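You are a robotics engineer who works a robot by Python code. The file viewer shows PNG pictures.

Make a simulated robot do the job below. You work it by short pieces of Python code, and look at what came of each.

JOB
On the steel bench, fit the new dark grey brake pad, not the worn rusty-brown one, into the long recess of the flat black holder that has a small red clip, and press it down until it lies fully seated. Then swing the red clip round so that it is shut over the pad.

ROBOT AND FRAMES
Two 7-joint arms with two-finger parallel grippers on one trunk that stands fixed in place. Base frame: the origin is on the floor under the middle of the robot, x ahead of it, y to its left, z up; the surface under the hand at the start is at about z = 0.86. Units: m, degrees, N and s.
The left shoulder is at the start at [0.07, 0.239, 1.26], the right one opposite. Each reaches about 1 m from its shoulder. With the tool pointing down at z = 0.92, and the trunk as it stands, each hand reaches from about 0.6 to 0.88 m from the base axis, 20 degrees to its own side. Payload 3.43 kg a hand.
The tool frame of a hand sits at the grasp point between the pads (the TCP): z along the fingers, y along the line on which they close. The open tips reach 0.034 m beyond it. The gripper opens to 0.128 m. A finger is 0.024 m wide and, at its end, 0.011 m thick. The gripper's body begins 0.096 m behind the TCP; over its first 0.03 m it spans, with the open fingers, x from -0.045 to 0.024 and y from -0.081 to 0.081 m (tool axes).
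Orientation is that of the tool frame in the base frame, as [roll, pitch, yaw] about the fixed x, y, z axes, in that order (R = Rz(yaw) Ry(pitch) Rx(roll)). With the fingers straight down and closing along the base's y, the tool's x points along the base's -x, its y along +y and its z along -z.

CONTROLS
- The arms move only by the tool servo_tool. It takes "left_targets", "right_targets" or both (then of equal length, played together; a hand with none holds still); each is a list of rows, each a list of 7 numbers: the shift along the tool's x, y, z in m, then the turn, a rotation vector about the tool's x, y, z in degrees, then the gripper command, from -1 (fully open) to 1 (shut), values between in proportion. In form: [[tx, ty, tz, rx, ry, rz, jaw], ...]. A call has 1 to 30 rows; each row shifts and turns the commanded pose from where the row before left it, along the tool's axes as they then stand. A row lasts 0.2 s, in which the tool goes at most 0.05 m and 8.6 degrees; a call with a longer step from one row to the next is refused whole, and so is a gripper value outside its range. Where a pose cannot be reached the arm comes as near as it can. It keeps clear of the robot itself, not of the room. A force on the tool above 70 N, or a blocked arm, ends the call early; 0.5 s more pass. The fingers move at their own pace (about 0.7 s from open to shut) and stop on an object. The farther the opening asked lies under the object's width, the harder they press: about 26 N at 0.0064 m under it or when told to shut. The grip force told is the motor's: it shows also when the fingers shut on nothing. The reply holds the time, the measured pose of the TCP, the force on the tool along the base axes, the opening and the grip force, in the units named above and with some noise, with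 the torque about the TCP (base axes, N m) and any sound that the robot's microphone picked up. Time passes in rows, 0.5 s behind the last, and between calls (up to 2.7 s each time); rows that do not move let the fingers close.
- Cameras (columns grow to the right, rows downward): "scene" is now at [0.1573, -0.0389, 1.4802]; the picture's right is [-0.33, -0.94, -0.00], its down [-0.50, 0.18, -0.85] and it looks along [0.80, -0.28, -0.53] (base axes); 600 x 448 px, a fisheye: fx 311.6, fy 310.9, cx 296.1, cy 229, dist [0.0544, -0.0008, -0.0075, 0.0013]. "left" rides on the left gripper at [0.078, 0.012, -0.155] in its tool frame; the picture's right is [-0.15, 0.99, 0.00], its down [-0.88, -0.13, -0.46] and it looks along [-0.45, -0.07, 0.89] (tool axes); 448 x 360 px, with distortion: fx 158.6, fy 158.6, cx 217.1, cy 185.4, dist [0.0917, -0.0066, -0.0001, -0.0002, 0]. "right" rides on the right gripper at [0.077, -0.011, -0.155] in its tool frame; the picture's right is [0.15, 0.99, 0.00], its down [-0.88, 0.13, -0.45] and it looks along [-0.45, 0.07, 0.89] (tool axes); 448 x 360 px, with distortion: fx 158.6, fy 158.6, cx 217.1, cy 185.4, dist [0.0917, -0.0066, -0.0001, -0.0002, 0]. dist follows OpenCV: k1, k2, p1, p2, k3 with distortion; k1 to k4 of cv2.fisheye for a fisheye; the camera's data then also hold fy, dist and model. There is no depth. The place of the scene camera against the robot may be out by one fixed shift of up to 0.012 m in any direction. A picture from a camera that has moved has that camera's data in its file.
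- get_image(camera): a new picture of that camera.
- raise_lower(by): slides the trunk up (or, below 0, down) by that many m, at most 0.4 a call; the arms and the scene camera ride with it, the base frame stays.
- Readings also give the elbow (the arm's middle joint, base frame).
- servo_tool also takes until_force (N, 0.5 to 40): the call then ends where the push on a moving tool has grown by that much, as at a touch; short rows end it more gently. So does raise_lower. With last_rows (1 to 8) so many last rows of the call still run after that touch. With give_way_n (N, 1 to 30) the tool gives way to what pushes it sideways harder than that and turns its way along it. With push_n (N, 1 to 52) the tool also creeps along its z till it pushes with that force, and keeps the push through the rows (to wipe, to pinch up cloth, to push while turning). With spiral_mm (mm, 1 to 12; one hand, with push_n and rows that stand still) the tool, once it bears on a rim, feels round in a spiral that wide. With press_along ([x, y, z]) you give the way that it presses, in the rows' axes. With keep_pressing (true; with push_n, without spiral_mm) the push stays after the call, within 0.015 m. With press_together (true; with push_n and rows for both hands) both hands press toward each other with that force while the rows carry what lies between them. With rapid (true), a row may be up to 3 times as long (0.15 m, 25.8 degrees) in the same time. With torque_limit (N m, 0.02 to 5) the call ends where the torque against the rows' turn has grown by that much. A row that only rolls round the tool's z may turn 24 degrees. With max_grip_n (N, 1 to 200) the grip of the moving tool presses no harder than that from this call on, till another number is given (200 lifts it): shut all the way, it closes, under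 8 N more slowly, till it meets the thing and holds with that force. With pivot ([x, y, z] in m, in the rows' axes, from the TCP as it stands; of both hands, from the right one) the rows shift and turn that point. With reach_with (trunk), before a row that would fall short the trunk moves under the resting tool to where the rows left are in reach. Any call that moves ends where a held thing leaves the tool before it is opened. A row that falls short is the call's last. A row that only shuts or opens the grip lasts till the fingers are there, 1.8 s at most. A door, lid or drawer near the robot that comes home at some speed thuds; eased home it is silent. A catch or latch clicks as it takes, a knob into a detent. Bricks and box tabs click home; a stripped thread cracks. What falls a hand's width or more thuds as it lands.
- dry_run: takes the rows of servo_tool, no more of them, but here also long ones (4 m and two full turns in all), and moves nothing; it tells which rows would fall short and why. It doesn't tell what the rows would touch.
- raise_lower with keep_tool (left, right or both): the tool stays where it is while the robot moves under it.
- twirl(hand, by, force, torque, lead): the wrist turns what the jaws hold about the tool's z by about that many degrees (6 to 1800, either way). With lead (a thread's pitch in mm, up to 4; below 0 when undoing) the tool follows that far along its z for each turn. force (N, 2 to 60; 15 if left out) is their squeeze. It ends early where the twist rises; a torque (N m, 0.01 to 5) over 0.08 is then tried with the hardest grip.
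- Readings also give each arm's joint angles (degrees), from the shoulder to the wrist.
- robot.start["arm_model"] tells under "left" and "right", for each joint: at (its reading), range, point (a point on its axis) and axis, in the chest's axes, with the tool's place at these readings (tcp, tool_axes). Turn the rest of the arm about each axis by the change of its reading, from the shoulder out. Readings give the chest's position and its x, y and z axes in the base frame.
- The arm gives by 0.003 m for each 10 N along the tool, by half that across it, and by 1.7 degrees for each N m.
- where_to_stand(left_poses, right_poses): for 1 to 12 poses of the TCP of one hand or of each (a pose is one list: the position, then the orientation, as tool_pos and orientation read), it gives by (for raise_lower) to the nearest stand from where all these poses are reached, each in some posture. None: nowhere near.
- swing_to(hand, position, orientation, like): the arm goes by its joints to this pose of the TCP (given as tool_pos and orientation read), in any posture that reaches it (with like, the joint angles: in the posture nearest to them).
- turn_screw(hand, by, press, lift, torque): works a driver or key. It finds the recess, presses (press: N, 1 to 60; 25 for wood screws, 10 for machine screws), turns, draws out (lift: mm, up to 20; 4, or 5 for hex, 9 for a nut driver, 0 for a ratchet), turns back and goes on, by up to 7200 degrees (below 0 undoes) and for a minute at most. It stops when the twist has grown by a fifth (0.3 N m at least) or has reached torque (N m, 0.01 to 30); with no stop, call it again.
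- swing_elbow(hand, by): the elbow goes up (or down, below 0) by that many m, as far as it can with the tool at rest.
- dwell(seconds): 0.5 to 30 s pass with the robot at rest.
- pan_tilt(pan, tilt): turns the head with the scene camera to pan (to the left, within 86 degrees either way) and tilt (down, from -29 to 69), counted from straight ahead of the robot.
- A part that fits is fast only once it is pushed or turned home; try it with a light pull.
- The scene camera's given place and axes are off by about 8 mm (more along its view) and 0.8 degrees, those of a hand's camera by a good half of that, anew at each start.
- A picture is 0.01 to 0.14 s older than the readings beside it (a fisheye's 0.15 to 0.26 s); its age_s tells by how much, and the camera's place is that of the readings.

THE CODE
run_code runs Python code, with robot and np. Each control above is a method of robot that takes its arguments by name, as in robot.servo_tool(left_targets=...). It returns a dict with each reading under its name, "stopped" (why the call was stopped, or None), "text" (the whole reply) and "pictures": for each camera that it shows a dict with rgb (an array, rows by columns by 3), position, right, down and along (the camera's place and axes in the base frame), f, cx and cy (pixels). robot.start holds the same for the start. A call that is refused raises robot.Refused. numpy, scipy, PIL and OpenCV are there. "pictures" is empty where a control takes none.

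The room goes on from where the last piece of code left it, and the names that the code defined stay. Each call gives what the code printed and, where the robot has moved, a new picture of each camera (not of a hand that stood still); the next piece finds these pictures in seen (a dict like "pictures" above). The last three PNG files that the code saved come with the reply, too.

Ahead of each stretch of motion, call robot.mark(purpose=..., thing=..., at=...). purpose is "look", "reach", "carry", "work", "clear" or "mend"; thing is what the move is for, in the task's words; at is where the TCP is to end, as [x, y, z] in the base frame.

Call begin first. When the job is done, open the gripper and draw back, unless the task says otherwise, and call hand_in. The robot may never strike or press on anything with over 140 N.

Request:
begin()

```text
The code runs in /workdir/runs/start0.
time_s: 0.0
left_tool_pos: [0.5132, -0.0972, 1.1753]
left_orientation: [179.9, -0.1, 180.0]
left_contact_force: [0.1, -0.3, -0.4]
left_wrist_torque: [0.01, -0.02, 0.02]
left_width: 0.1278
left_grasp_force: 0.0
left_joint angles: [104.7, 4.5, -84.4, 94.2, -74.9, 95.4, -88.8]
left_elbow: [0.4818, 0.2436, 1.3731]
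right_tool_pos: [0.3792, -0.4837, 1.1094]
right_orientation: [179.8, 0.0, 179.9]
right_contact_force: [-0.5, -0.7, 0.7]
right_wrist_torque: [0.0, -0.02, 0.02]
right_width: 0.128
right_grasp_force: 0.0
right_joint angles: [3.8, 119.3, -10.7, 128.7, 110.2, -67.6, 30.9]
right_elbow: [0.0912, -0.6156, 1.4653]
trunk travel left (down, up): [-0.74, 0.2]
chest position: [0.0049, -0.0029, 1.2597]
chest axes: [[1.0, 0.0, -0.0032], [0.0, 1.0, 0.0021], [0.0032, -0.0021, 1.0]]
head pan, tilt: [-19.2, 32.1]
at 0 s; pictures: scene, right, left
```

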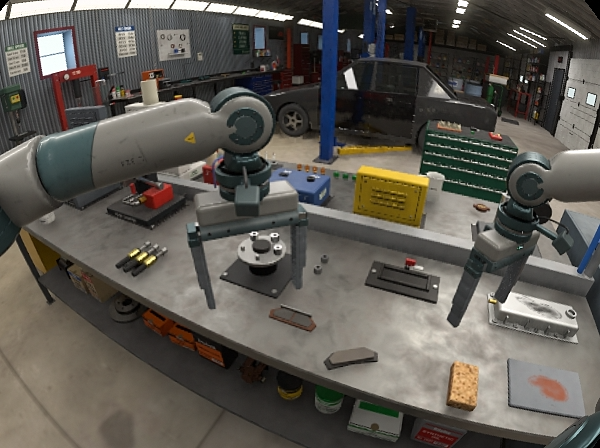

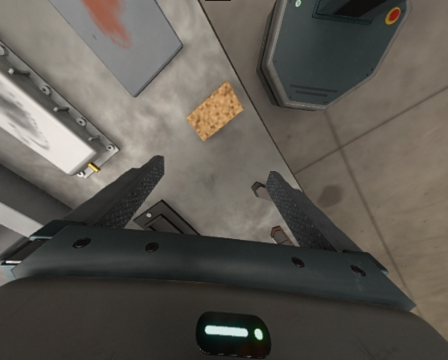

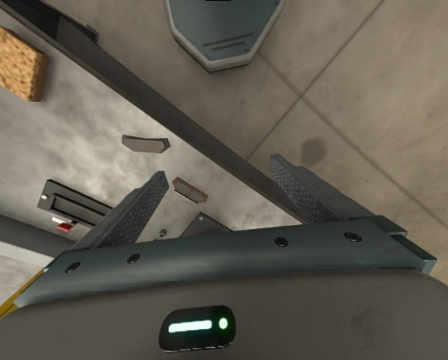

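```python
import cv2, numpy as np
from PIL import Image
S=robot.start
print(S.keys())
for k,v in S['pictures'].items():
    print(k,{a:b for a,b in v.items() if a!='rgb'})
def crop(p,box,sc,name):
    im=Image.fromarray(p['rgb']).crop(box); im=im.resize((im.width*sc,im.height*sc),Image.BICUBIC); im.save(name)
P=S['pictures']
crop(P['scene'],(250,235,460,385),6,'a.png')
crop(P['left'],(20,110,240,260),6,'b.png')
print(S['arm_model'])
```

```text
dict_keys(['stopped', 'text', 'time_s', 'left_tool_pos', 'left_orientation', 'left_contact_force', 'left_wrist_torque', 'left_width', 'left_grasp_force', 'left_joint angles', 'left_elbow', 'right_tool_pos', 'right_orientation', 'right_contact_force', 'right_wrist_torque', 'right_width', 'right_grasp_force', 'right_joint angles', 'right_elbow', 'trunk travel left (down, up)', 'chest position', 'chest axes', 'head pan, tilt', 'pictures', 'arm_model'])
scene {'position': array([ 0.1573, -0.0389,  1.4802]), 'right': array([-3.289e-01, -9.443e-01, -9.000e-04]), 'down': array([-0.5044,  0.1765, -0.8453]), 'along': array([ 0.7984, -0.2776, -0.5344]), 'f': 311.6, 'cx': 296.1, 'cy': 229.0, 'fy': 310.9, 'dist': array([ 0.0544, -0.0008, -0.0075,  0.0013]), 'model': 'fisheye', 'age_s': 0.233}
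right {'position': array([ 0.3032, -0.4939,  1.2669]), 'right': array([-0.1457,  0.9894,  0.0031]), 'down': array([0.8808, 0.1283, 0.4557]), 'along': array([ 0.4504,  0.0691, -0.8901]), 'f': 158.6, 'cx': 217.1, 'cy': 185.4, 'fy': 158.6, 'dist': array([ 0.0917, -0.0066, -0.0001, -0.0002,  0.    ]), 'model': 'radial', 'age_s': 0.038}
left {'position': array([ 0.4359, -0.0856,  1.3314]), 'right': array([1.463e-01, 9.892e-01, 9.000e-04]), 'down': array([ 0.8815, -0.1308,  0.4537]), 'along': array([ 0.4489, -0.0655, -0.8911]), 'f': 158.6, 'cx': 217.1, 'cy': 185.4, 'fy': 158.6, 'dist': array([ 0.0917, -0.0066, -0.0001, -0.0002,  0.    ]), 'model': 'radial', 'age_s': 0.037}
{'left': {'at': [104.75, 4.48, -84.43, 94.22, -74.9, 95.37, -88.79], 'range': [[-66.0, 170.0], [-23.0, 147.0], [-147.0, 147.0], [2.0, 144.0], [-164.0, 164.0], [-115.0, 115.0], [-172.0, 172.0]], 'point': [[0.066, 0.166, 0.0002], [0.066, 0.2421, 0.0001], [0.1898, 0.2522, 0.0331], [0.4803, 0.2434, 0.1138], [0.5095, 0.1364, 0.1329], [0.5047, -0.0914, 0.155], [0.505, -0.0915, 0.1]], 'axis': [[0.0, -1.0, 0.0021], [-0.2577, 0.002, 0.9662], [-0.9633, -0.0786, -0.2567], [0.2638, -0.0989, -0.9595], [0.021, 0.9951, -0.0968], [0.9998, -0.0206, 0.0055], [-0.0054, 0.0033, 1.0]], 'slides': [False, False, False, False, False, False, False], 'tcp': [0.5059, -0.0921, -0.0809], 'tool_axes': [[-1.0, -0.0006, -0.0054], [-0.0006, 1.0, -0.0033], [0.0054, -0.0033, -1.0]]}, 'right': {'at': [3.79, 119.3, -10.67, 128.68, 110.19, -67.56, 30.91], 'range': [[-66.0, 170.0], [-23.0, 147.0], [-147.0, 147.0], [2.0, 144.0], [-164.0, 164.0], [-115.0, 115.0], [-172.0, 172.0]], 'point': [[0.066, -0.1606, 0.0009], [0.066, -0.2368, 0.0011], [0.0616, -0.3487, 0.0641], [0.0838, -0.6129, 0.208], [0.1888, -0.5859, 0.1778], [0.3708, -0.4775, 0.0911], [0.3711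, -0.4777, 0.0361]], 'axis': [[0.0, -1.0, 0.0021], [-0.9976, -0.0001, -0.0693], [-0.0339, -0.8711, 0.49], [0.1253, 0.4827, 0.8668], [0.7952, 0.4735, -0.3787], [0.5135, -0.8581, 0.0054], [0.0056, -0.0029, -1.0]], 'slides': [False, False, False, False, False, False, False], 'tcp': [0.3721, -0.4782, -0.1449], 'tool_axes': [[-1.0, 0.0002, -0.0056], [0.0002, 1.0, -0.0029], [0.0056, -0.0029, -1.0]]}}
at 0 s; pictures: a.png, b.png
```

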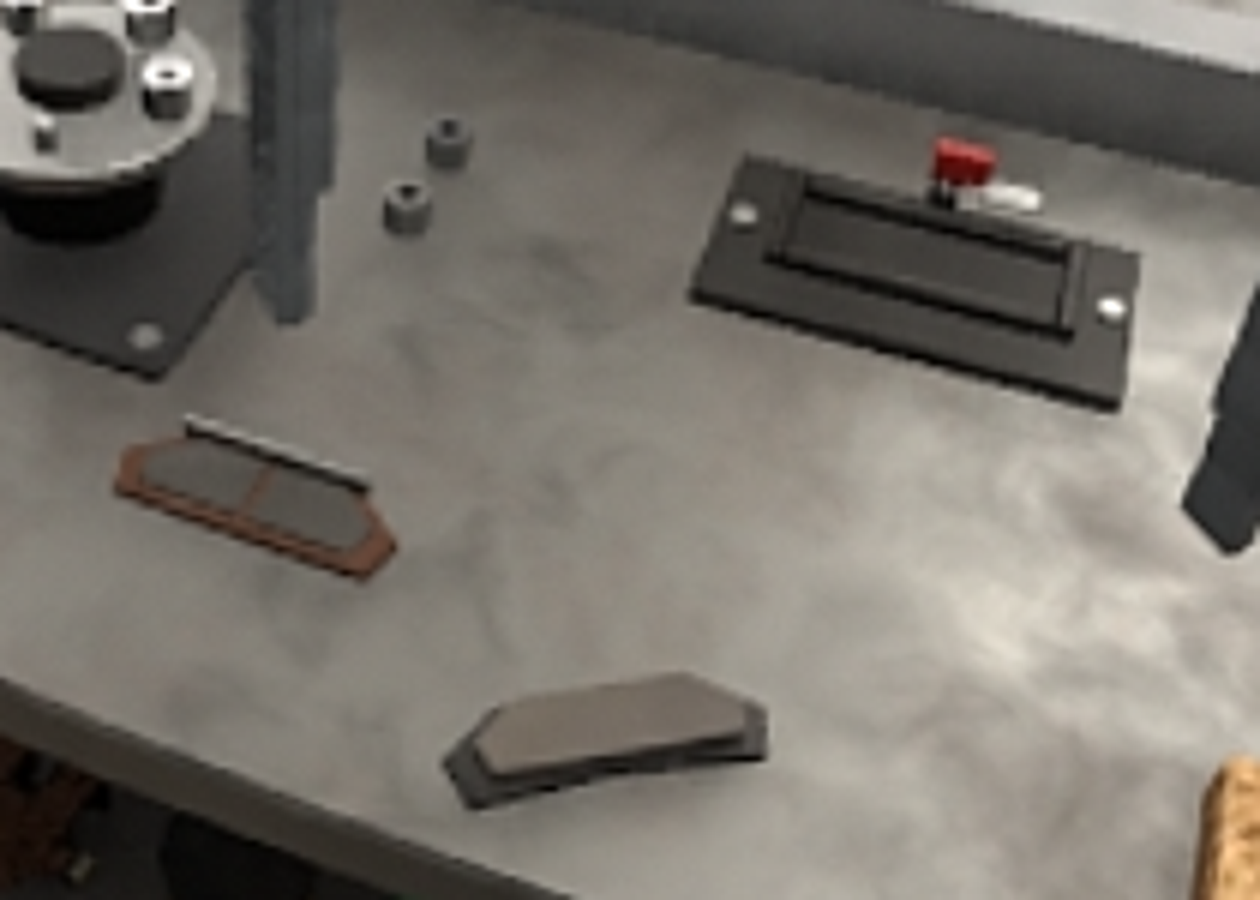

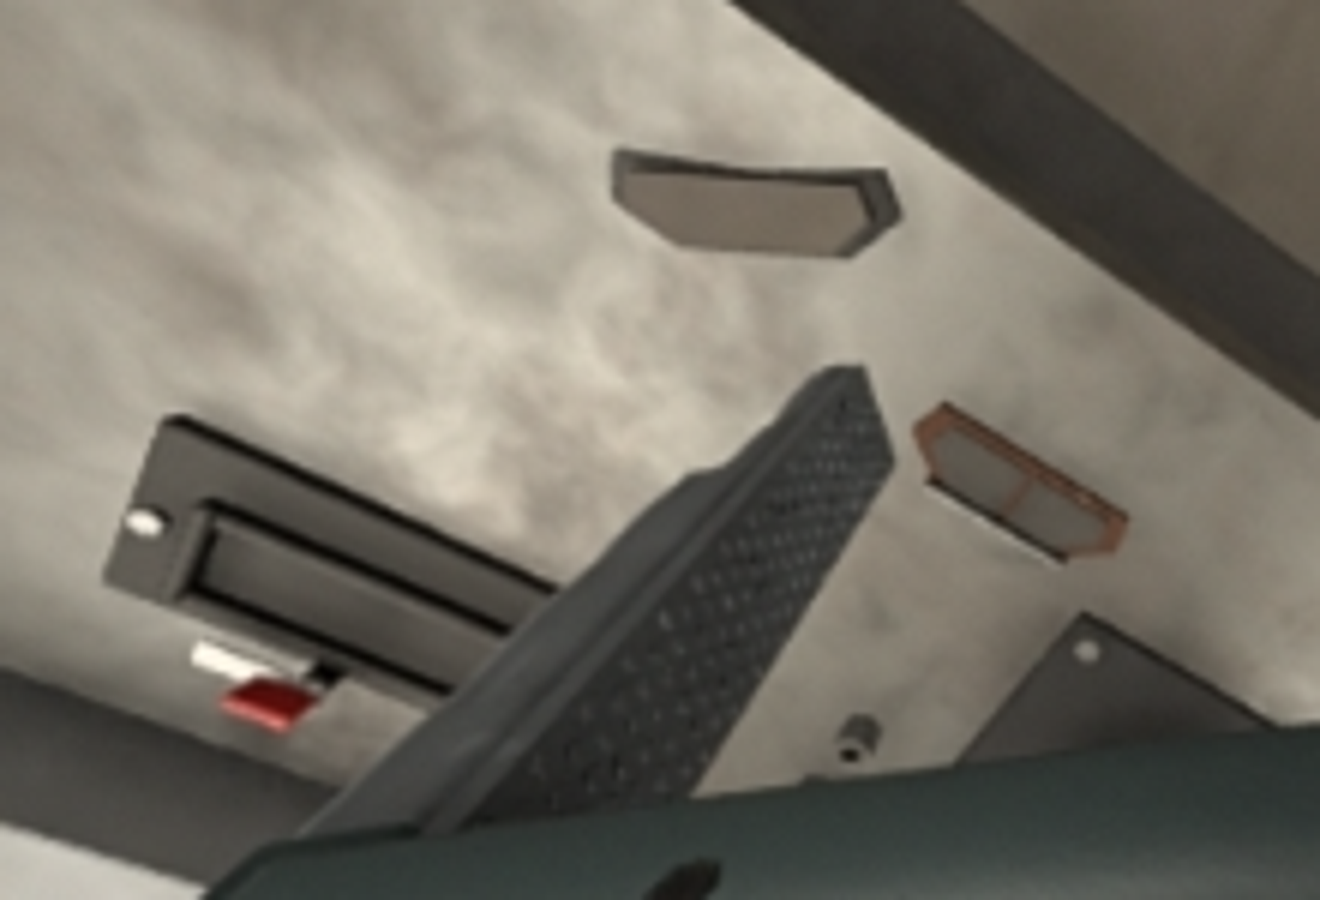

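```python
from scipy.spatial.transform import Rotation as Rot
from scipy.optimize import least_squares
np.set_printoptions(precision=4,suppress=True,linewidth=160)
def Kof(p): return np.array([[p['f'],0,p['cx']],[0,p.get('fy',p['f']),p['cy']],[0,0,1.]])
def Rof(p):
    M=np.stack([p['right'],p['down'],p['along']],1); u,s,vt=np.linalg.svd(M); return u@vt
def ray(p,uv):
    uv=np.array(uv,float).reshape(-1,1,2)
    if p['model']=='fisheye': n=cv2.fisheye.undistortPoints(uv,Kof(p),np.array(p['dist']))
    else: n=cv2.undistortPointsIter(uv,Kof(p),np.array(p['dist']),None,None,(3,100,1e-9))
    n=n.reshape(-1,2); d=np.c_[n,np.ones(len(n))]@Rof(p).T
    return d/np.linalg.norm(d,axis=1)[:,None]
def proj(p,X):
    X=np.array(X,float).reshape(-1,3); c=(X-p['position'])@Rof(p)
    if p['model']=='fisheye': uv,_=cv2.fisheye.projectPoints(c.reshape(-1,1,3),np.zeros(3),np.zeros(3),Kof(p),np.array(p['dist']))
    else: uv,_=cv2.projectPoints(c.reshape(-1,1,3),np.zeros(3),np.zeros(3),Kof(p),np.array(p['dist']))
    return uv.reshape(-1,2)
def onz(p,uv,z):
    d=ray(p,uv); t=(z-p['position'][2])/d[:,2]; return p['position']+d*t[:,None]
def tri(obs):
    A=np.zeros((3,3));b=np.zeros(3)
    for p,uv in obs:
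        d=ray(p,uv)[0]; M=np.eye(3)-np.outer(d,d); A+=M; b+=M@p['position']
    X=np.linalg.solve(A,b)
    return X,[np.linalg.norm(np.cross(X-p['position'],ray(p,uv)[0])) for p,uv in obs]
def un(box,sc,pts): return (np.array(pts,float)+0.5)/sc-0.5+np.array(box[:2])
def avg(cam,n=8):
    ps=[robot.get_image(camera=cam)['pictures'][cam] for i in range(n)]
    p=dict(ps[-1]); p['rgb']=np.clip(np.mean([q['rgb'].astype(float) for q in ps],0)+.5,0,255).astype(np.uint8)
    for k in ['position','right','down','along']: p[k]=np.mean([q[k] for q in ps],0)
    return p
def ortho(p,c,z,half,res,ang=0,name=None,gain=1.):
    # picture: up = direction ang (deg), right = ang-90
    if np.isscalar(half): half=(half,half)
    a=np.radians(ang); up=np.array([np.cos(a),np.sin(a)]); rt=np.array([np.sin(a),-np.cos(a)])
    u=np.arange(-half[0],half[0],res); v=np.arange(half[1],-half[1],-res); U,V=np.meshgrid(u,v)
    XY=np.array(c[:2])+U[...,None]*rt+V[...,None]*up
    uv=proj(p,np.c_[XY.reshape(-1,2),np.full(U.size,z)]).reshape(U.shape+(2,)).astype(np.float32)
    im=cv2.remap(p['rgb'],uv[...,0],uv[...,1],cv2.INTER_CUBIC)
    im=np.clip(im*gain,0,255).astype(np.uint8)
    if name: Image.fromarray(im).save(name)
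    return im
bs=(250,235);bl=(20,110)
pairs={'pad a':((767,757),(615,149)),'pad b':((472,808),(886,169)),'pad c':((443,762),(902,213)),'padtop1':((686,673),(682,244)),'padtop2':((497,773),(856,186)),
'old1':((368,579),(946,402)),'old2':((114,487),(1129,516)),'bolt':((1111,306),(144,521)),'hcorner':((1119,404),(168,420)),'hcorner2':((1141,254),(104,581)),'hubbolt':((145,336),(1086,650)),'nut':((408,190),(851,753)),'red':((965,160),(268,704)),'white':((1040,197),(195,655))}
for k,(a,b) in pairs.items():
    print(k,*tri([(P['scene'],un(bs,6,a)),(P['left'],un(bl,6,b))]), onz(P['scene'],un(bs,6,a),0.865),onz(P['left'],un(bl,6,b),0.865))
s0=avg('scene');l0=avg('left');r0=avg('right')
crop(s0,(355,245,455,315),12,'a.png')
crop(l0,(30,170,120,245),12,'b.png')
print(robot.get_image(camera='left')['text'])
```

```text
pad a [ 0.4767 -0.3509  0.8658] [np.float64(0.002990548917207602), np.float64(0.002990548917207754)] [[ 0.4759 -0.348   0.865 ]] [[ 0.4773 -0.3548  0.865 ]]
pad b [ 0.5019 -0.2372  0.8579] [np.float64(0.0019233352695951608), np.float64(0.00192333526959507)] [[ 0.4976 -0.2329  0.865 ]] [[ 0.501  -0.2369  0.865 ]]
pad c [ 0.5217 -0.2334  0.8642] [np.float64(0.0022248746640897653), np.float64(0.002224874664089843)] [[ 0.5208 -0.2308  0.865 ]] [[ 0.5217 -0.2355  0.865 ]]
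padtop1 [ 0.5205 -0.3362  0.873 ] [np.float64(0.0020705189645486596), np.float64(0.0020705189645486995)] [[ 0.5244 -0.3378  0.865 ]] [[ 0.5225 -0.343   0.865 ]]
padtop2 [ 0.5054 -0.2482  0.8718] [np.float64(0.0023279526977863815), np.float64(0.002327952697786471)] [[ 0.5088 -0.248   0.865 ]] [[ 0.5067 -0.2531  0.865 ]]
old1 [ 0.6259 -0.2432  0.8518] [np.float64(0.0020396103064099285), np.float64(0.002039610306409954)] [[ 0.6155 -0.2369  0.865 ]] [[ 0.621 -0.241  0.865]]
old2 [ 0.7148 -0.1571  0.8477] [np.float64(0.002676315274451161), np.float64(0.00267631527445115)] [[ 0.6996 -0.1512  0.865 ]] [[ 0.7047 -0.1571  0.865 ]]
bolt [ 0.6151 -0.6225  0.8947] [np.float64(0.002864617428907892), np.float64(0.0028646174289079043)] [[ 0.6355 -0.6482  0.865 ]] [[ 0.6294 -0.6636  0.865 ]]
hcorner [ 0.5711 -0.5977  0.8789] [np.float64(0.0034109511605209066), np.float64(0.0034109511605210827)] [[ 0.5777 -0.6063  0.865 ]] [[ 0.5772 -0.6185  0.865 ]]
hcorner2 [ 0.6505 -0.6769  0.8819] [np.float64(0.0029121044912762983), np.float64(0.002912104491276104)] [[ 0.6614 -0.691   0.865 ]] [[ 0.6609 -0.7038  0.865 ]]
hubbolt [ 0.8086 -0.1998  0.8454] [np.float64(0.004196342065139028), np.float64(0.004196342065139003)] [[ 0.7876 -0.1906  0.865 ]] [[ 0.7942 -0.1993  0.865 ]]
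nut [ 0.8235 -0.3416  0.8914] [np.float64(0.00474124660864579), np.float64(0.004741246608645789)] [[ 0.8485 -0.35    0.865 ]] [[ 0.8511 -0.3625  0.865 ]]
red [ 0.71   -0.5933  0.9244] [np.float64(0.00346371618380185), np.float64(0.0034637161838016978)] [[ 0.7645 -0.6478  0.865 ]] [[ 0.7538 -0.6732  0.865 ]]
white [ 0.6844 -0.6265  0.91  ] [np.float64(0.0034368816636070644), np.float64(0.003436881663607185)] [[ 0.7218 -0.6682  0.865 ]] [[ 0.7142 -0.69    0.865 ]]
taken
at 0 s; pictures: a.png, b.png
```

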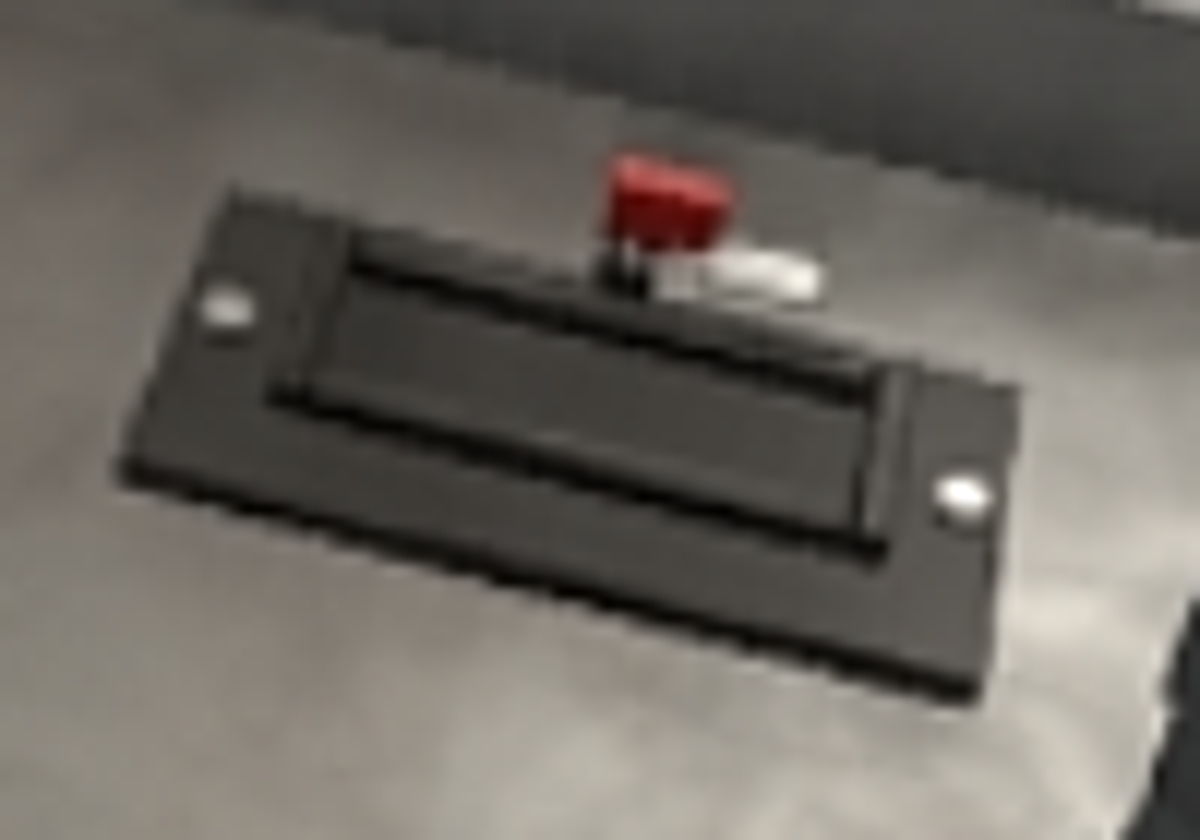

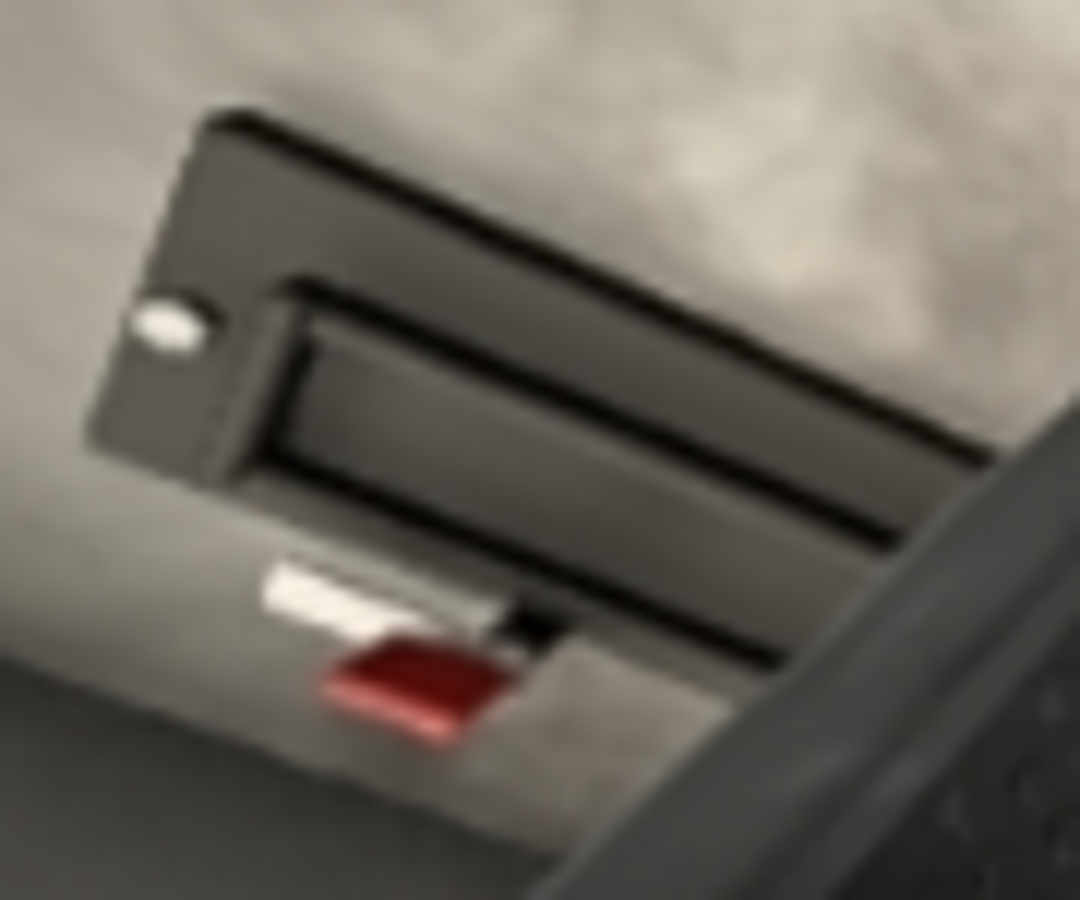

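```python
a=ortho(s0,(0.62,-0.45),0.868,(0.33,0.22),0.0005,gain=1.3)
b=ortho(l0,(0.62,-0.45),0.868,(0.33,0.22),0.0005,gain=1.3)
c=ortho(r0,(0.62,-0.45),0.868,(0.33,0.22),0.0005,gain=1.3)
for n,i in zip('abc',(a,b,c)): Image.fromarray(i).save(n+'.png')
```

```text
at 0 s; pictures: a.png, b.png, c.png
```

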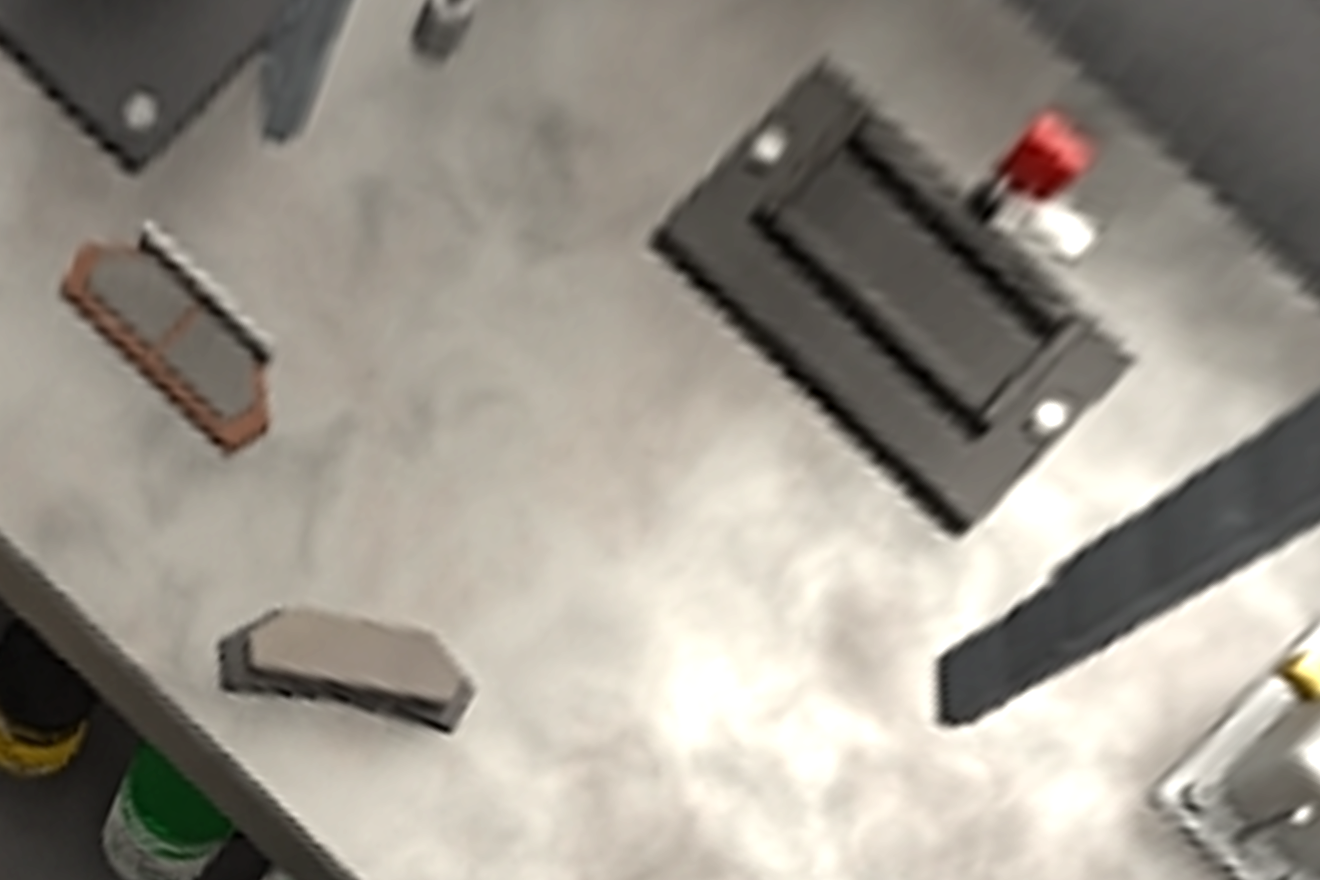

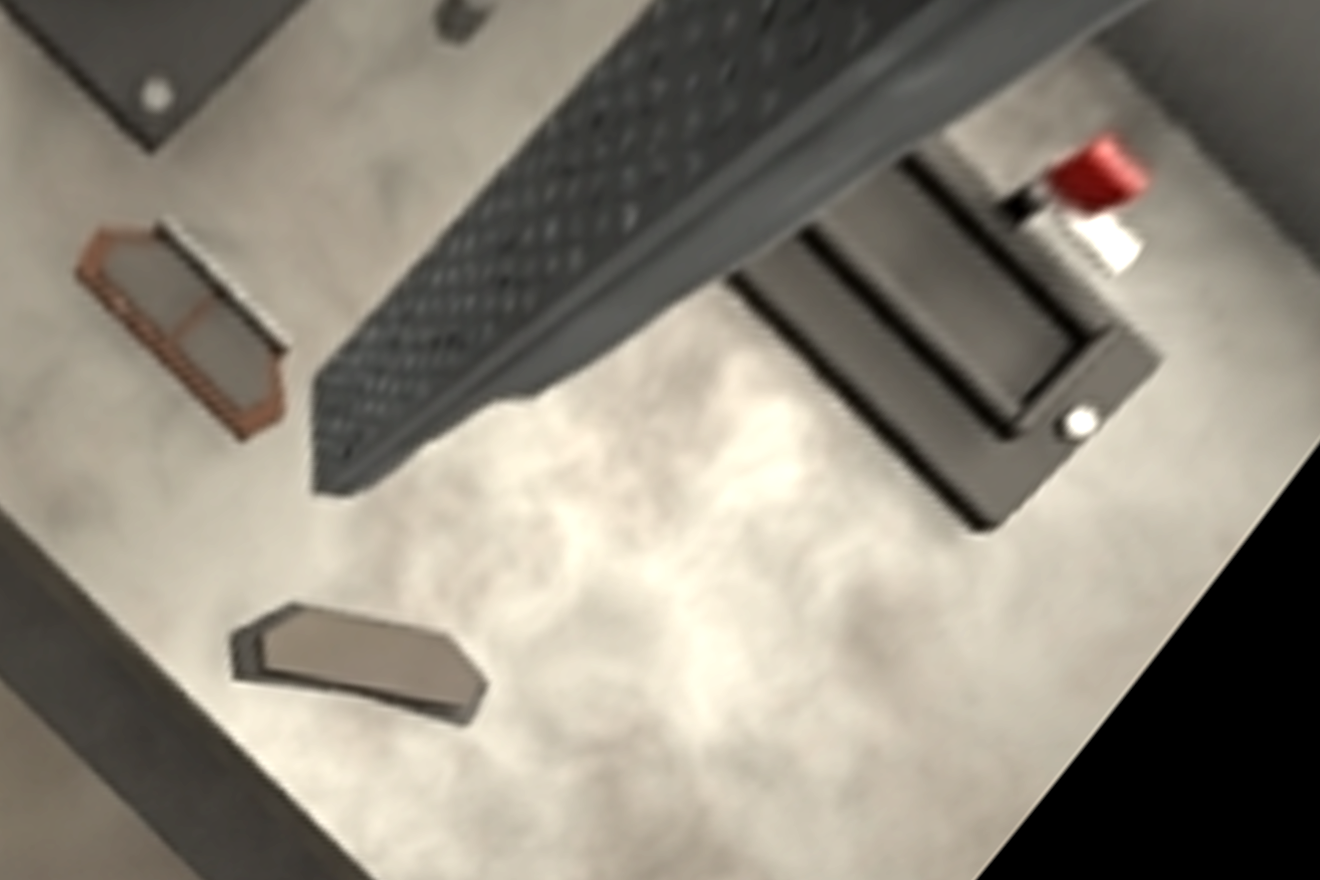

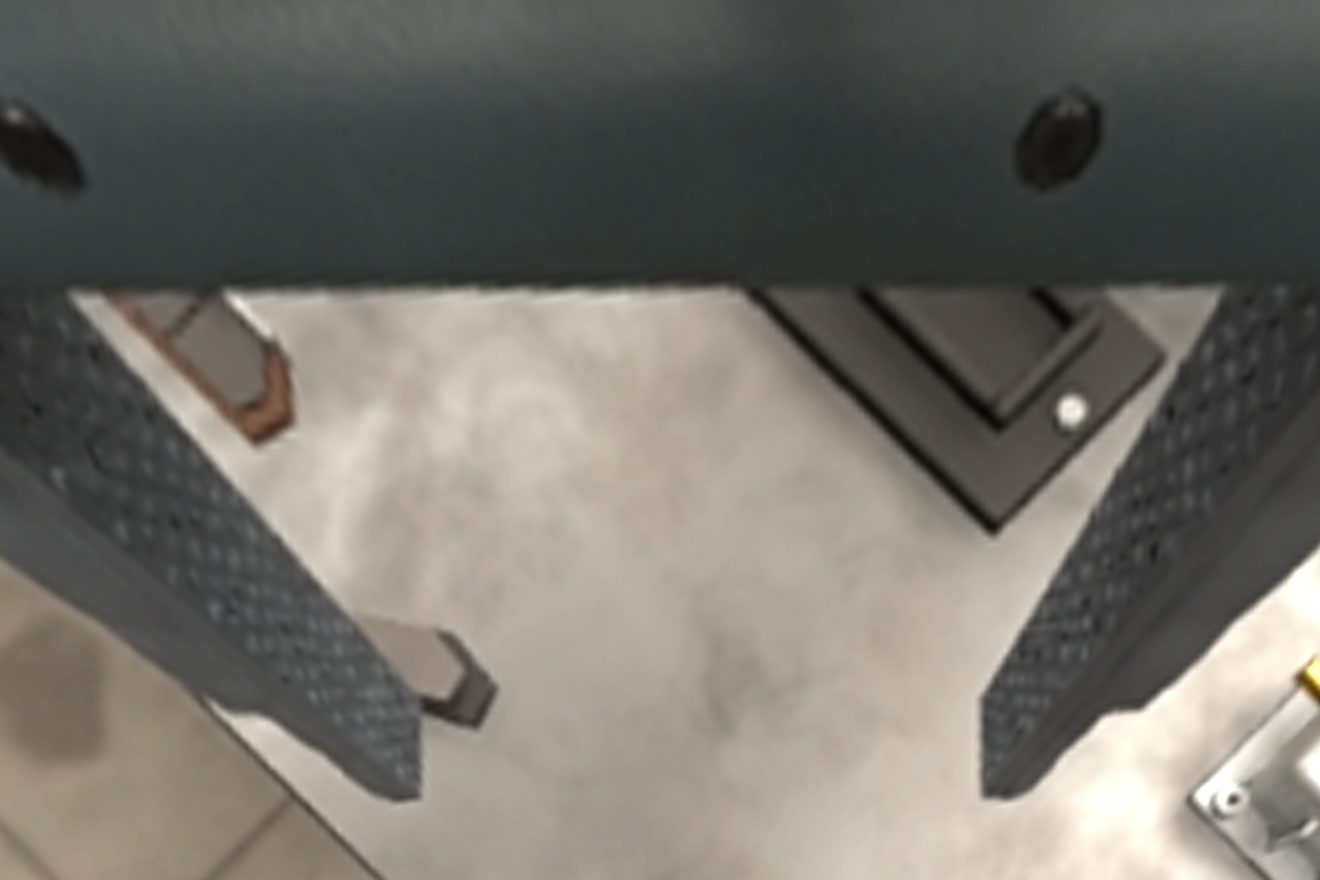

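```python
def Rd(yaw): return Rot.from_euler('xyz',[180,0,180+yaw],degrees=True)
def eul(R): return R.as_euler('xyz',degrees=True).tolist()
def jaw(w): return float(np.clip(1-2*w/0.128,-1,1))
def pose(r): return np.array(r['right_tool_pos']),Rot.from_euler('xyz',r['right_orientation'],degrees=True)
def rows_from(p,R,way):
    rows=[]
    for q,Q,j in way:
        rows.append([*map(float,R.inv().apply(np.array(q)-p)),*map(float,(R.inv()*Q).as_rotvec(degrees=True)),float(j)]); p=np.array(q);R=Q
    return rows
poses=[[0.507,-0.299,0.90,*eul(Rd(79.5))],[0.507,-0.299,0.98,*eul(Rd(79.5))],[0.70,-0.59,0.97,*eul(Rd(45))],[0.70,-0.59,0.91,*eul(Rd(45))],[0.725,-0.635,0.94,*eul(Rd(45))],[0.725,-0.635,0.99,*eul(Rd(45))],[0.72,-0.61,0.94,*eul(Rd(-45))]]
print(robot.where_to_stand(right_poses=poses)['text'])
p0,R0=pose(S)
way=[(q[:3],Rot.from_euler('xyz',q[3:],degrees=True),-1) for q in [poses[1],poses[0],poses[1],poses[2],poses[3],poses[5],poses[4],poses[6]]]
print(robot.dry_run(right_targets=rows_from(p0,R0,way))['text'])
```

```text
by: None
right hand would fall short: row 4, 5, 6, 7, 8 (row 4: joint 1, 2 at its end (1 is at the shoulder); short by 0.013 m and 1.0 degrees; another posture of the arm reaches the last pose; with reach_with the robot looks for a place from which the rows are in reach)
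at 0 s; pictures: scene
```

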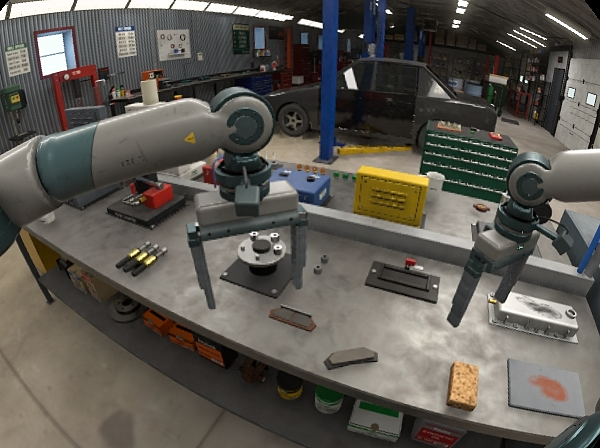

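```python
for q in poses: print(q[:3],robot.where_to_stand(right_poses=[q])['text'],'| L',robot.where_to_stand(left_poses=[q])['text'])
AM=S['arm_model']
def fk(q,side='right',chest=None,full=False):
    m=AM[side]; R=np.eye(3);t=np.zeros(3);pts=[]
    for i in range(7):
        a=np.array(m['axis'][i]);a/=np.linalg.norm(a);p=np.array(m['point'][i])
        pts.append(R@p+t)
        Ri=Rot.from_rotvec(a*np.radians(q[i]-m['at'][i])).as_matrix()
        t=R@(p-Ri@p)+t;R=R@Ri
    C=np.array(S['chest axes']).T; c=np.array(S['chest position'] if chest is None else chest)
    pos=C@(R@np.array(m['tcp'])+t)+c; Rm=C@R@np.array(m['tool_axes']).T
    if full: return pos,Rm,np.array(pts)@C.T+c
    return pos,Rm
print(fk(S['right_joint angles'],full=True))
def ik(p,R,q0,side='right',dz=0,w=1e-4):
    rg=np.array(AM[side]['range']); ch=np.array(S['chest position'])+[0,0,dz]
    def f(q):
        a,b=fk(q,side,ch); return np.r_[a-p,0.2*(Rot.from_matrix(b)*R.inv()).as_rotvec(),w*np.radians(q-q0)]
    s=least_squares(f,np.clip(q0,rg[:,0]+2.1,rg[:,1]-2.1),bounds=(rg[:,0]+2,rg[:,1]-2))
    return s.x,np.linalg.norm(s.fun[:6]),fk(s.x,side,ch,True)[2][3]
q0=np.array(S['right_joint angles'])
for dz in [0.1,0,-0.1,-0.2]:
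    print('dz',dz)
    for q in poses:
        x,e,el=ik(np.array(q[:3]),Rot.from_euler('xyz',q[3:],degrees=True),q0,dz=dz,w=1e-3)
        print(q[:3],x.round(0),round(e,4),el.round(2))
```

```text
[0.507, -0.299, 0.9] by: 0.0 | L by: None
[0.507, -0.299, 0.98] by: 0.0 | L by: None
[0.7, -0.59, 0.97] by: 0.0 | L by: None
[0.7, -0.59, 0.91] by: -0.1 | L by: None
[0.725, -0.635, 0.94] by: None | L by: None
[0.725, -0.635, 0.99] by: None | L by: None
[0.72, -0.61, 0.94] by: None | L by: None
(array([ 0.3762, -0.4808,  1.1125]), array([[-1.    ,  0.    ,  0.0013],
       [ 0.0001,  1.    , -0.001 ],
       [-0.0013, -0.001 , -1.    ]]), array([[ 0.0709, -0.1635,  1.2601],
       [ 0.0709, -0.2397,  1.2601],
       [ 0.0667, -0.3517,  1.3229],
       [ 0.0893, -0.6162,  1.4661],
       [ 0.1942, -0.5892,  1.4356],
       [ 0.3759, -0.4806,  1.3485],
       [ 0.376 , -0.4807,  1.2935]]))
dz 0.1
[0.507, -0.299, 0.9] [ 39.  49. -57. 111.  58. -92. -28.] 0.0 [ 0.28 -0.55  1.14]
[0.507, -0.299, 0.98] [-64. 145.  23. 117.  89. -36. -10.] 0.0023 [ 0.41 -0.47  1.49]
[0.7, -0.59, 0.97] [-64. 144.   0.  74. 155. -29. -58.] 0.0664 [ 0.4  -0.49  1.48]
[0.7, -0.59, 0.91] [ 62.  41. -56.  34.  66. -81. -56.] 0.0001 [ 0.38 -0.5   1.21]
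[0.725, -0.635, 0.94] [ 71.  34. -56.  10.  64. -76. -71.] 0.0121 [ 0.43 -0.46  1.26]
[0.725, -0.635, 0.99] [-64. 142.   0.  68. 156. -32. -63.] 0.0786 [ 0.39 -0.5   1.48]
[0.72, -0.61, 0.94] [ 71.  33. -55.  11.  63. -79.  21.] 0.0013 [ 0.43 -0.45  1.26]
dz 0
[0.507, -0.299, 0.9] [-62. 145.  23. 118.  92. -37. -12.] 0.0 [ 0.4  -0.47  1.4 ]
[0.507, -0.299, 0.98] [-51. 143.  24. 121. 103. -43. -20.] 0.0 [ 0.36 -0.48  1.46]
[0.7, -0.59, 0.97] [-64. 145.   4.  60. 157. -50. -62.] 0.0182 [ 0.4  -0.48  1.39]
[0.7, -0.59, 0.91] [-64. 145.   0.  69. 158. -37. -61.] 0.0443 [ 0.4  -0.49  1.38]
[0.725, -0.635, 0.94] [-64. 144.   0.  62. 160. -41. -66.] 0.055 [ 0.4  -0.49  1.38]
[0.725, -0.635, 0.99] [-64. 145.   0.  54. 162. -51. -68.] 0.0366 [ 0.4  -0.49  1.38]
[0.72, -0.61, 0.94] [-64. 145.   1.  63. 160. -42.  26.] 0.046 [ 0.4  -0.49  1.38]
dz -0.1
[0.507, -0.299, 0.9] [-49. 143.  25. 121. 105. -45. -21.] 0.0 [ 0.35 -0.49  1.37]
[0.507, -0.299, 0.98] [-40. 140.  28. 120. 115. -54. -28.] 0.0 [ 0.31 -0.5   1.4 ]
[0.7, -0.59, 0.97] [-64. 138.  28.  50. 135. -73. -54.] 0.0 [ 0.38 -0.51  1.28]
[0.7, -0.59, 0.91] [-64. 145.   7.  54. 156. -60. -62.] 0.0053 [ 0.4  -0.48  1.29]
[0.725, -0.635, 0.94] [-64. 145.   3.  47. 161. -62. -68.] 0.0235 [ 0.4  -0.48  1.29]
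[0.725, -0.635, 0.99] [-64. 145.   7.  39. 158. -72. -68.] 0.0155 [ 0.4  -0.48  1.29]
[0.72, -0.61, 0.94] [-64. 145.   7.  48. 157. -63.  25.] 0.0142 [ 0.4  -0.48  1.29]
dz -0.2
[0.507, -0.299, 0.9] [-38. 140.  29. 120. 117. -56. -29.] 0.0 [ 0.3  -0.5   1.31]
[0.507, -0.299, 0.98] [-31. 139.  32. 116. 125. -66. -34.] 0.0 [ 0.27 -0.5   1.34]
[0.7, -0.59, 0.97] [-57. 141.  27.  44. 136. -84. -57.] 0.0 [ 0.37 -0.5   1.22]
[0.7, -0.59, 0.91] [-61. 139.  28.  49. 135. -77. -55.] 0.0 [ 0.38 -0.51  1.2 ]
[0.725, -0.635, 0.94] [-64. 145.  13.  31. 153. -81. -68.] 0.0121 [ 0.4  -0.48  1.19]
[0.725, -0.635, 0.99] [-64. 145.  22.  24. 145. -89. -68.] 0.0133 [ 0.41 -0.48  1.19]
[0.72, -0.61, 0.94] [-64. 145.  19.  33. 148. -83.  25.] 0.0025 [ 0.41 -0.48  1.19]
at 0 s; pictures: scene
```

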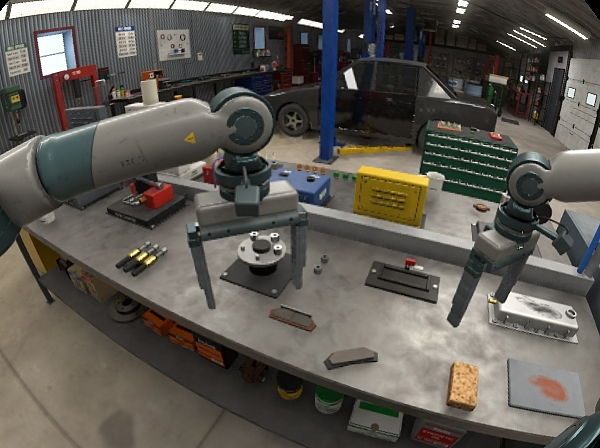

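```python
tp=np.array([0.505,-0.302,1.0]);tR=Rd(79.5)
for seed in [[30,45,-50,120,60,-100,-25],[45,55,-65,120,75,-95,-25],[55,60,-80,120,85,-90,-25],[70,65,-95,120,90,-85,-25],[20,60,-40,120,70,-95,-25]]:
    x,e,el=ik(tp,tR,np.array(seed,float),w=1e-3)
    print(x.round(0),round(e,4),el.round(2))
    for s in np.linspace(0,1,6):
        a,b,pts=fk(q0+(x-q0)*s,full=True); print('   ',a.round(3),np.degrees(np.arccos(-b[2,2])).round(1),pts[3].round(2))
print(fk(S['left_joint angles'],'left',full=True))
for q in [[0.695,-0.585,0.91],[0.715,-0.61,0.94],[0.72,-0.62,0.94]]:
    print(ik(np.array(q),Rd(45),np.array([70,45,-70,40,75,-85,-56.]),w=1e-3), robot.where_to_stand(right_poses=[[*q,*eul(Rd(45))]])['text'])
```

```text
[  55.   51.  -47.  121.   78. -113.  -20.] 0.0 [ 0.32 -0.56  1.11]
code6:7: RuntimeWarning: invalid value encountered in arccos
  a,b,pts=fk(q0+(x-q0)*s,full=True); print('   ',a.round(3),np.degrees(np.arccos(-b[2,2])).round(1),pts[3].round(2))
    [ 0.376 -0.481  1.112] nan [ 0.09 -0.62  1.47]
    [ 0.371 -0.492  1.072] 3.8 [ 0.08 -0.66  1.37]
    [ 0.386 -0.475  1.028] 6.9 [ 0.1  -0.67  1.27]
    [ 0.417 -0.433  0.996] 8.0 [ 0.15 -0.66  1.19]
    [ 0.46  -0.373  0.985] 5.9 [ 0.23 -0.62  1.13]
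    [ 0.505 -0.302  1.   ] nan [ 0.32 -0.56  1.11]
[  62.   54.  -57.  121.   81. -106.  -18.] 0.0 [ 0.32 -0.57  1.15]
    [ 0.376 -0.481  1.112] nan [ 0.09 -0.62  1.47]
    [ 0.37  -0.493  1.071] 4.5 [ 0.07 -0.65  1.37]
    [ 0.384 -0.473  1.027] 8.2 [ 0.09 -0.67  1.28]
    [ 0.416 -0.429  0.995] 9.5 [ 0.15 -0.66  1.2 ]
    [ 0.459 -0.369  0.985] 7.1 [ 0.23 -0.63  1.16]
    [ 0.505 -0.302  1.   ] nan [ 0.32 -0.57  1.15]
[ 72.  57. -71. 121.  84. -98. -17.] 0.0 [ 0.32 -0.58  1.19]
    [ 0.376 -0.481  1.112] nan [ 0.09 -0.62  1.47]
    [ 0.368 -0.493  1.07 ] 5.5 [ 0.07 -0.65  1.38]
    [ 0.383 -0.47   1.024] 10.0 [ 0.09 -0.67  1.29]
    [ 0.416 -0.422  0.992] 11.6 [ 0.15 -0.66  1.22]
    [ 0.46  -0.362  0.984] 8.6 [ 0.23 -0.63  1.18]
    [ 0.505 -0.302  1.   ] nan [ 0.32 -0.58  1.19]
[ 84.  58. -87. 121.  87. -90. -17.] 0.0 [ 0.32 -0.59  1.24]
    [ 0.376 -0.481  1.112] nan [ 0.09 -0.62  1.47]
    [ 0.367 -0.493  1.067] 6.8 [ 0.06 -0.65  1.38]
    [ 0.383 -0.464  1.019] 12.5 [ 0.08 -0.67  1.29]
    [ 0.418 -0.41   0.988] 14.5 [ 0.15 -0.66  1.22]
    [ 0.461 -0.35   0.981] 10.6 [ 0.23 -0.63  1.21]
    [ 0.505 -0.302  1.   ] nan [ 0.32 -0.59  1.24]
[  55.   51.  -47.  121.   78. -113.  -20.] 0.0 [ 0.32 -0.56  1.11]
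    [ 0.376 -0.481  1.112] nan [ 0.09 -0.62  1.47]
    [ 0.371 -0.492  1.072] 3.8 [ 0.08 -0.66  1.37]
    [ 0.386 -0.475  1.028] 6.9 [ 0.1  -0.67  1.27]
    [ 0.417 -0.433  0.996] 8.0 [ 0.15 -0.66  1.19]
    [ 0.46  -0.373  0.985] 5.9 [ 0.23 -0.62  1.13]
    [ 0.505 -0.302  1.   ] nan [ 0.32 -0.56  1.11]
(array([ 0.5106, -0.0947,  1.1768]), array([[-1.    , -0.001 ,  0.0013],
       [-0.001 ,  1.    , -0.0014],
       [-0.0013, -0.0014, -1.    ]]), array([[ 0.0709,  0.1631,  1.26  ],
       [ 0.0709,  0.2392,  1.2601],
       [ 0.1948,  0.2493,  1.2926],
       [ 0.4857,  0.2404,  1.3721],
       [ 0.515 ,  0.1334,  1.391 ],
       [ 0.5104, -0.0944,  1.4128],
       [ 0.5105, -0.0944,  1.3578]]))
(array([ 70.6828,  49.2806, -68.403 ,  49.7861,  76.173 , -87.0194, -46.4963]), np.float64(3.5163337122854052e-06), array([ 0.3602, -0.5446,  1.1713])) by: -0.1
(array([ 76.0384,  44.7944, -68.947 ,  36.3091,  75.2449, -88.5437, -55.1125]), np.float64(1.5299498062306735e-06), array([ 0.3895, -0.5199,  1.1929])) by: None
(array([ 77.4072,  42.3183, -69.3119,  29.2255,  74.9233, -87.7449, -59.4727]), np.float64(6.486613226440545e-06), array([ 0.4026, -0.5055,  1.1977])) by: None
at 0 s; pictures: scene
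```

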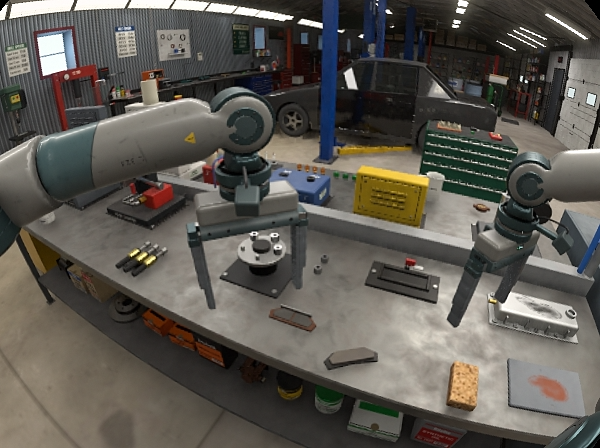

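```python
robot.mark(purpose='reach',thing='new dark grey brake pad',at=[0.505,-0.302,0.90])
r=robot.swing_to(hand='right',position=[0.505,-0.302,0.99],orientation=eul(tR),like=[72,57,-71,121,84,-98,-17])
print(r['text'])
views=[dict(pic=r0,pose=pose(S),w=S['right_width'])]
def grab(r,n=8):
    p=avg('right',n); views.append(dict(pic=p,pose=pose(r),w=r['right_width'])); return p
r1=grab(r)
crop(r1,(0,0,448,300),3,'a.png')
print({a:b for a,b in r1.items() if a!='rgb'})
```

```text
time_s: 4.5
left_tool_pos: [0.5133, -0.0974, 1.1754]
left_orientation: [179.9, -0.1, 180.0]
left_contact_force: [0.3, 0.3, 0.0]
left_wrist_torque: [0.0, 0.02, -0.02]
left_width: 0.1278
left_grasp_force: 0.1
left_joint angles: [104.8, 4.4, -84.4, 94.2, -74.8, 95.4, -88.7]
left_elbow: [0.4842, 0.2393, 1.3761]
right_tool_pos: [0.5058, -0.3022, 0.9896]
right_orientation: [180.0, -0.1, -100.6]
right_contact_force: [-0.3, 0.6, 0.1]
right_wrist_torque: [-0.01, 0.01, -0.01]
right_width: 0.128
right_grasp_force: 0.0
right_joint angles: [70.4, 56.8, -70.1, 121.8, 82.5, -98.5, -16.8]
right_elbow: [0.3189, -0.5815, 1.1861]
trunk travel left (down, up): [-0.74, 0.2]
chest position: [0.0049, -0.0015, 1.2597]
chest axes: [[1.0, 0.0, -0.0041], [0.0, 1.0, 0.0017], [0.0041, -0.0017, 1.0]]
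head pan, tilt: [-19.2, 32.1]
{'position': array([ 0.5033, -0.3795,  1.1468]), 'right': array([-0.9992,  0.0396,  0.0046]), 'down': array([0.0374, 0.8898, 0.455 ]), 'along': array([ 0.014 ,  0.4547, -0.8905]), 'f': 158.6, 'cx': 217.1, 'cy': 185.4, 'fy': 158.6, 'dist': array([ 0.0917, -0.0066, -0.0001, -0.0002,  0.    ]), 'model': 'radial', 'age_s': 0.024}
at 4 s; pictures: scene, right, a.png
```

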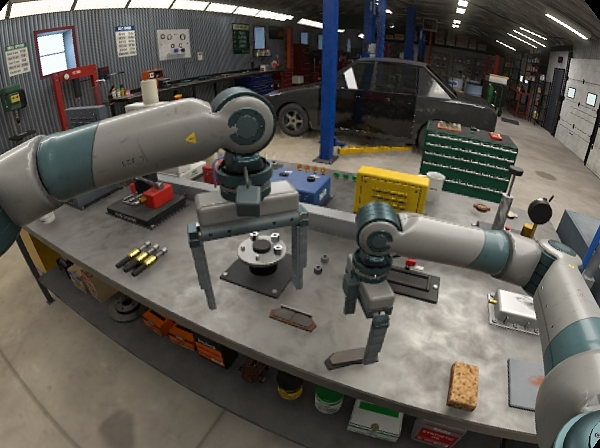

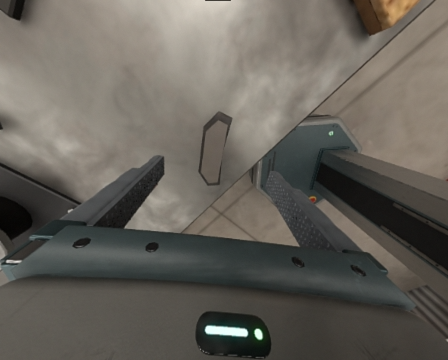

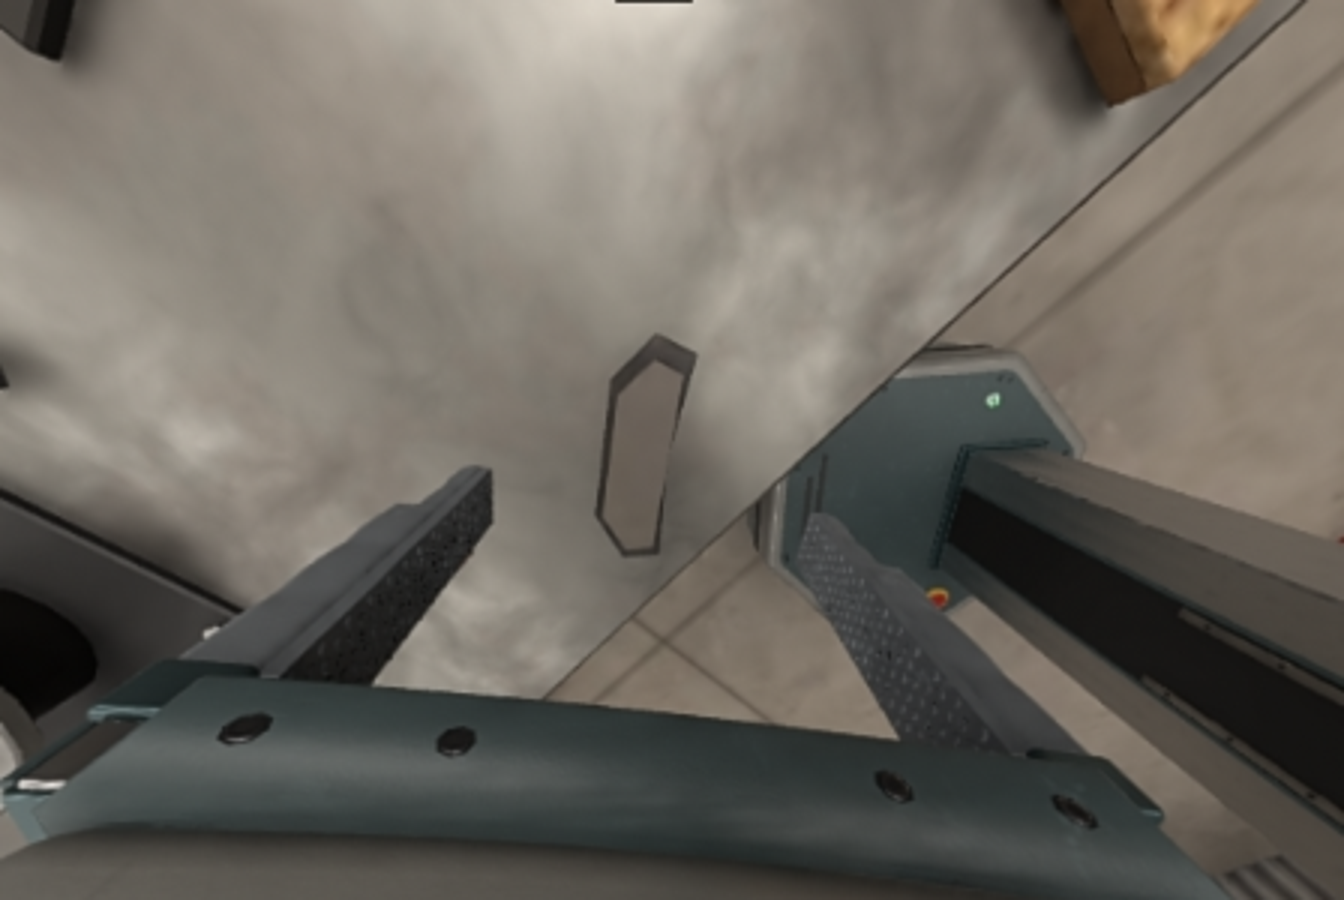

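```python
crop(r1,(145,100,295,200),9,'a.png')
ortho(r1,(0.505,-0.302),0.865,(0.08,0.05),0.000125,ang=-10.5,name='b.png',gain=1.5)
crop(r0,(125,170,300,255),8,'c.png')
for v in views:
    p,R=v['pose']; print(R.inv().apply(v['pic']['position']-p), (R.inv().as_matrix()@Rof(v['pic'])).T.round(4).tolist())
p,R=pose(r)
tips=np.array([[sx*0.012,sy*0.064,0.034] for sy in(-1,1) for sx in (1,-1)])
print((proj(r1,p+R.apply(tips))-[145,100]+.5)*9)
```

```text
[ 0.076  -0.0098 -0.1575] [[0.1474, 0.9891, 0.0004], [-0.8806, 0.1314, -0.4552], [-0.4503, 0.0668, 0.8904]]
[ 0.0767 -0.0118 -0.1571] [[0.1449, 0.9894, -0.0043], [-0.8806, 0.1269, -0.4565], [-0.4511, 0.0699, 0.8897]]
[[ 195.9579  500.6728]
 [ 196.8314  663.2769]
 [1109.9288  627.7921]
 [1062.6196  776.5994]]
at 4 s; pictures: a.png, b.png, c.png
```

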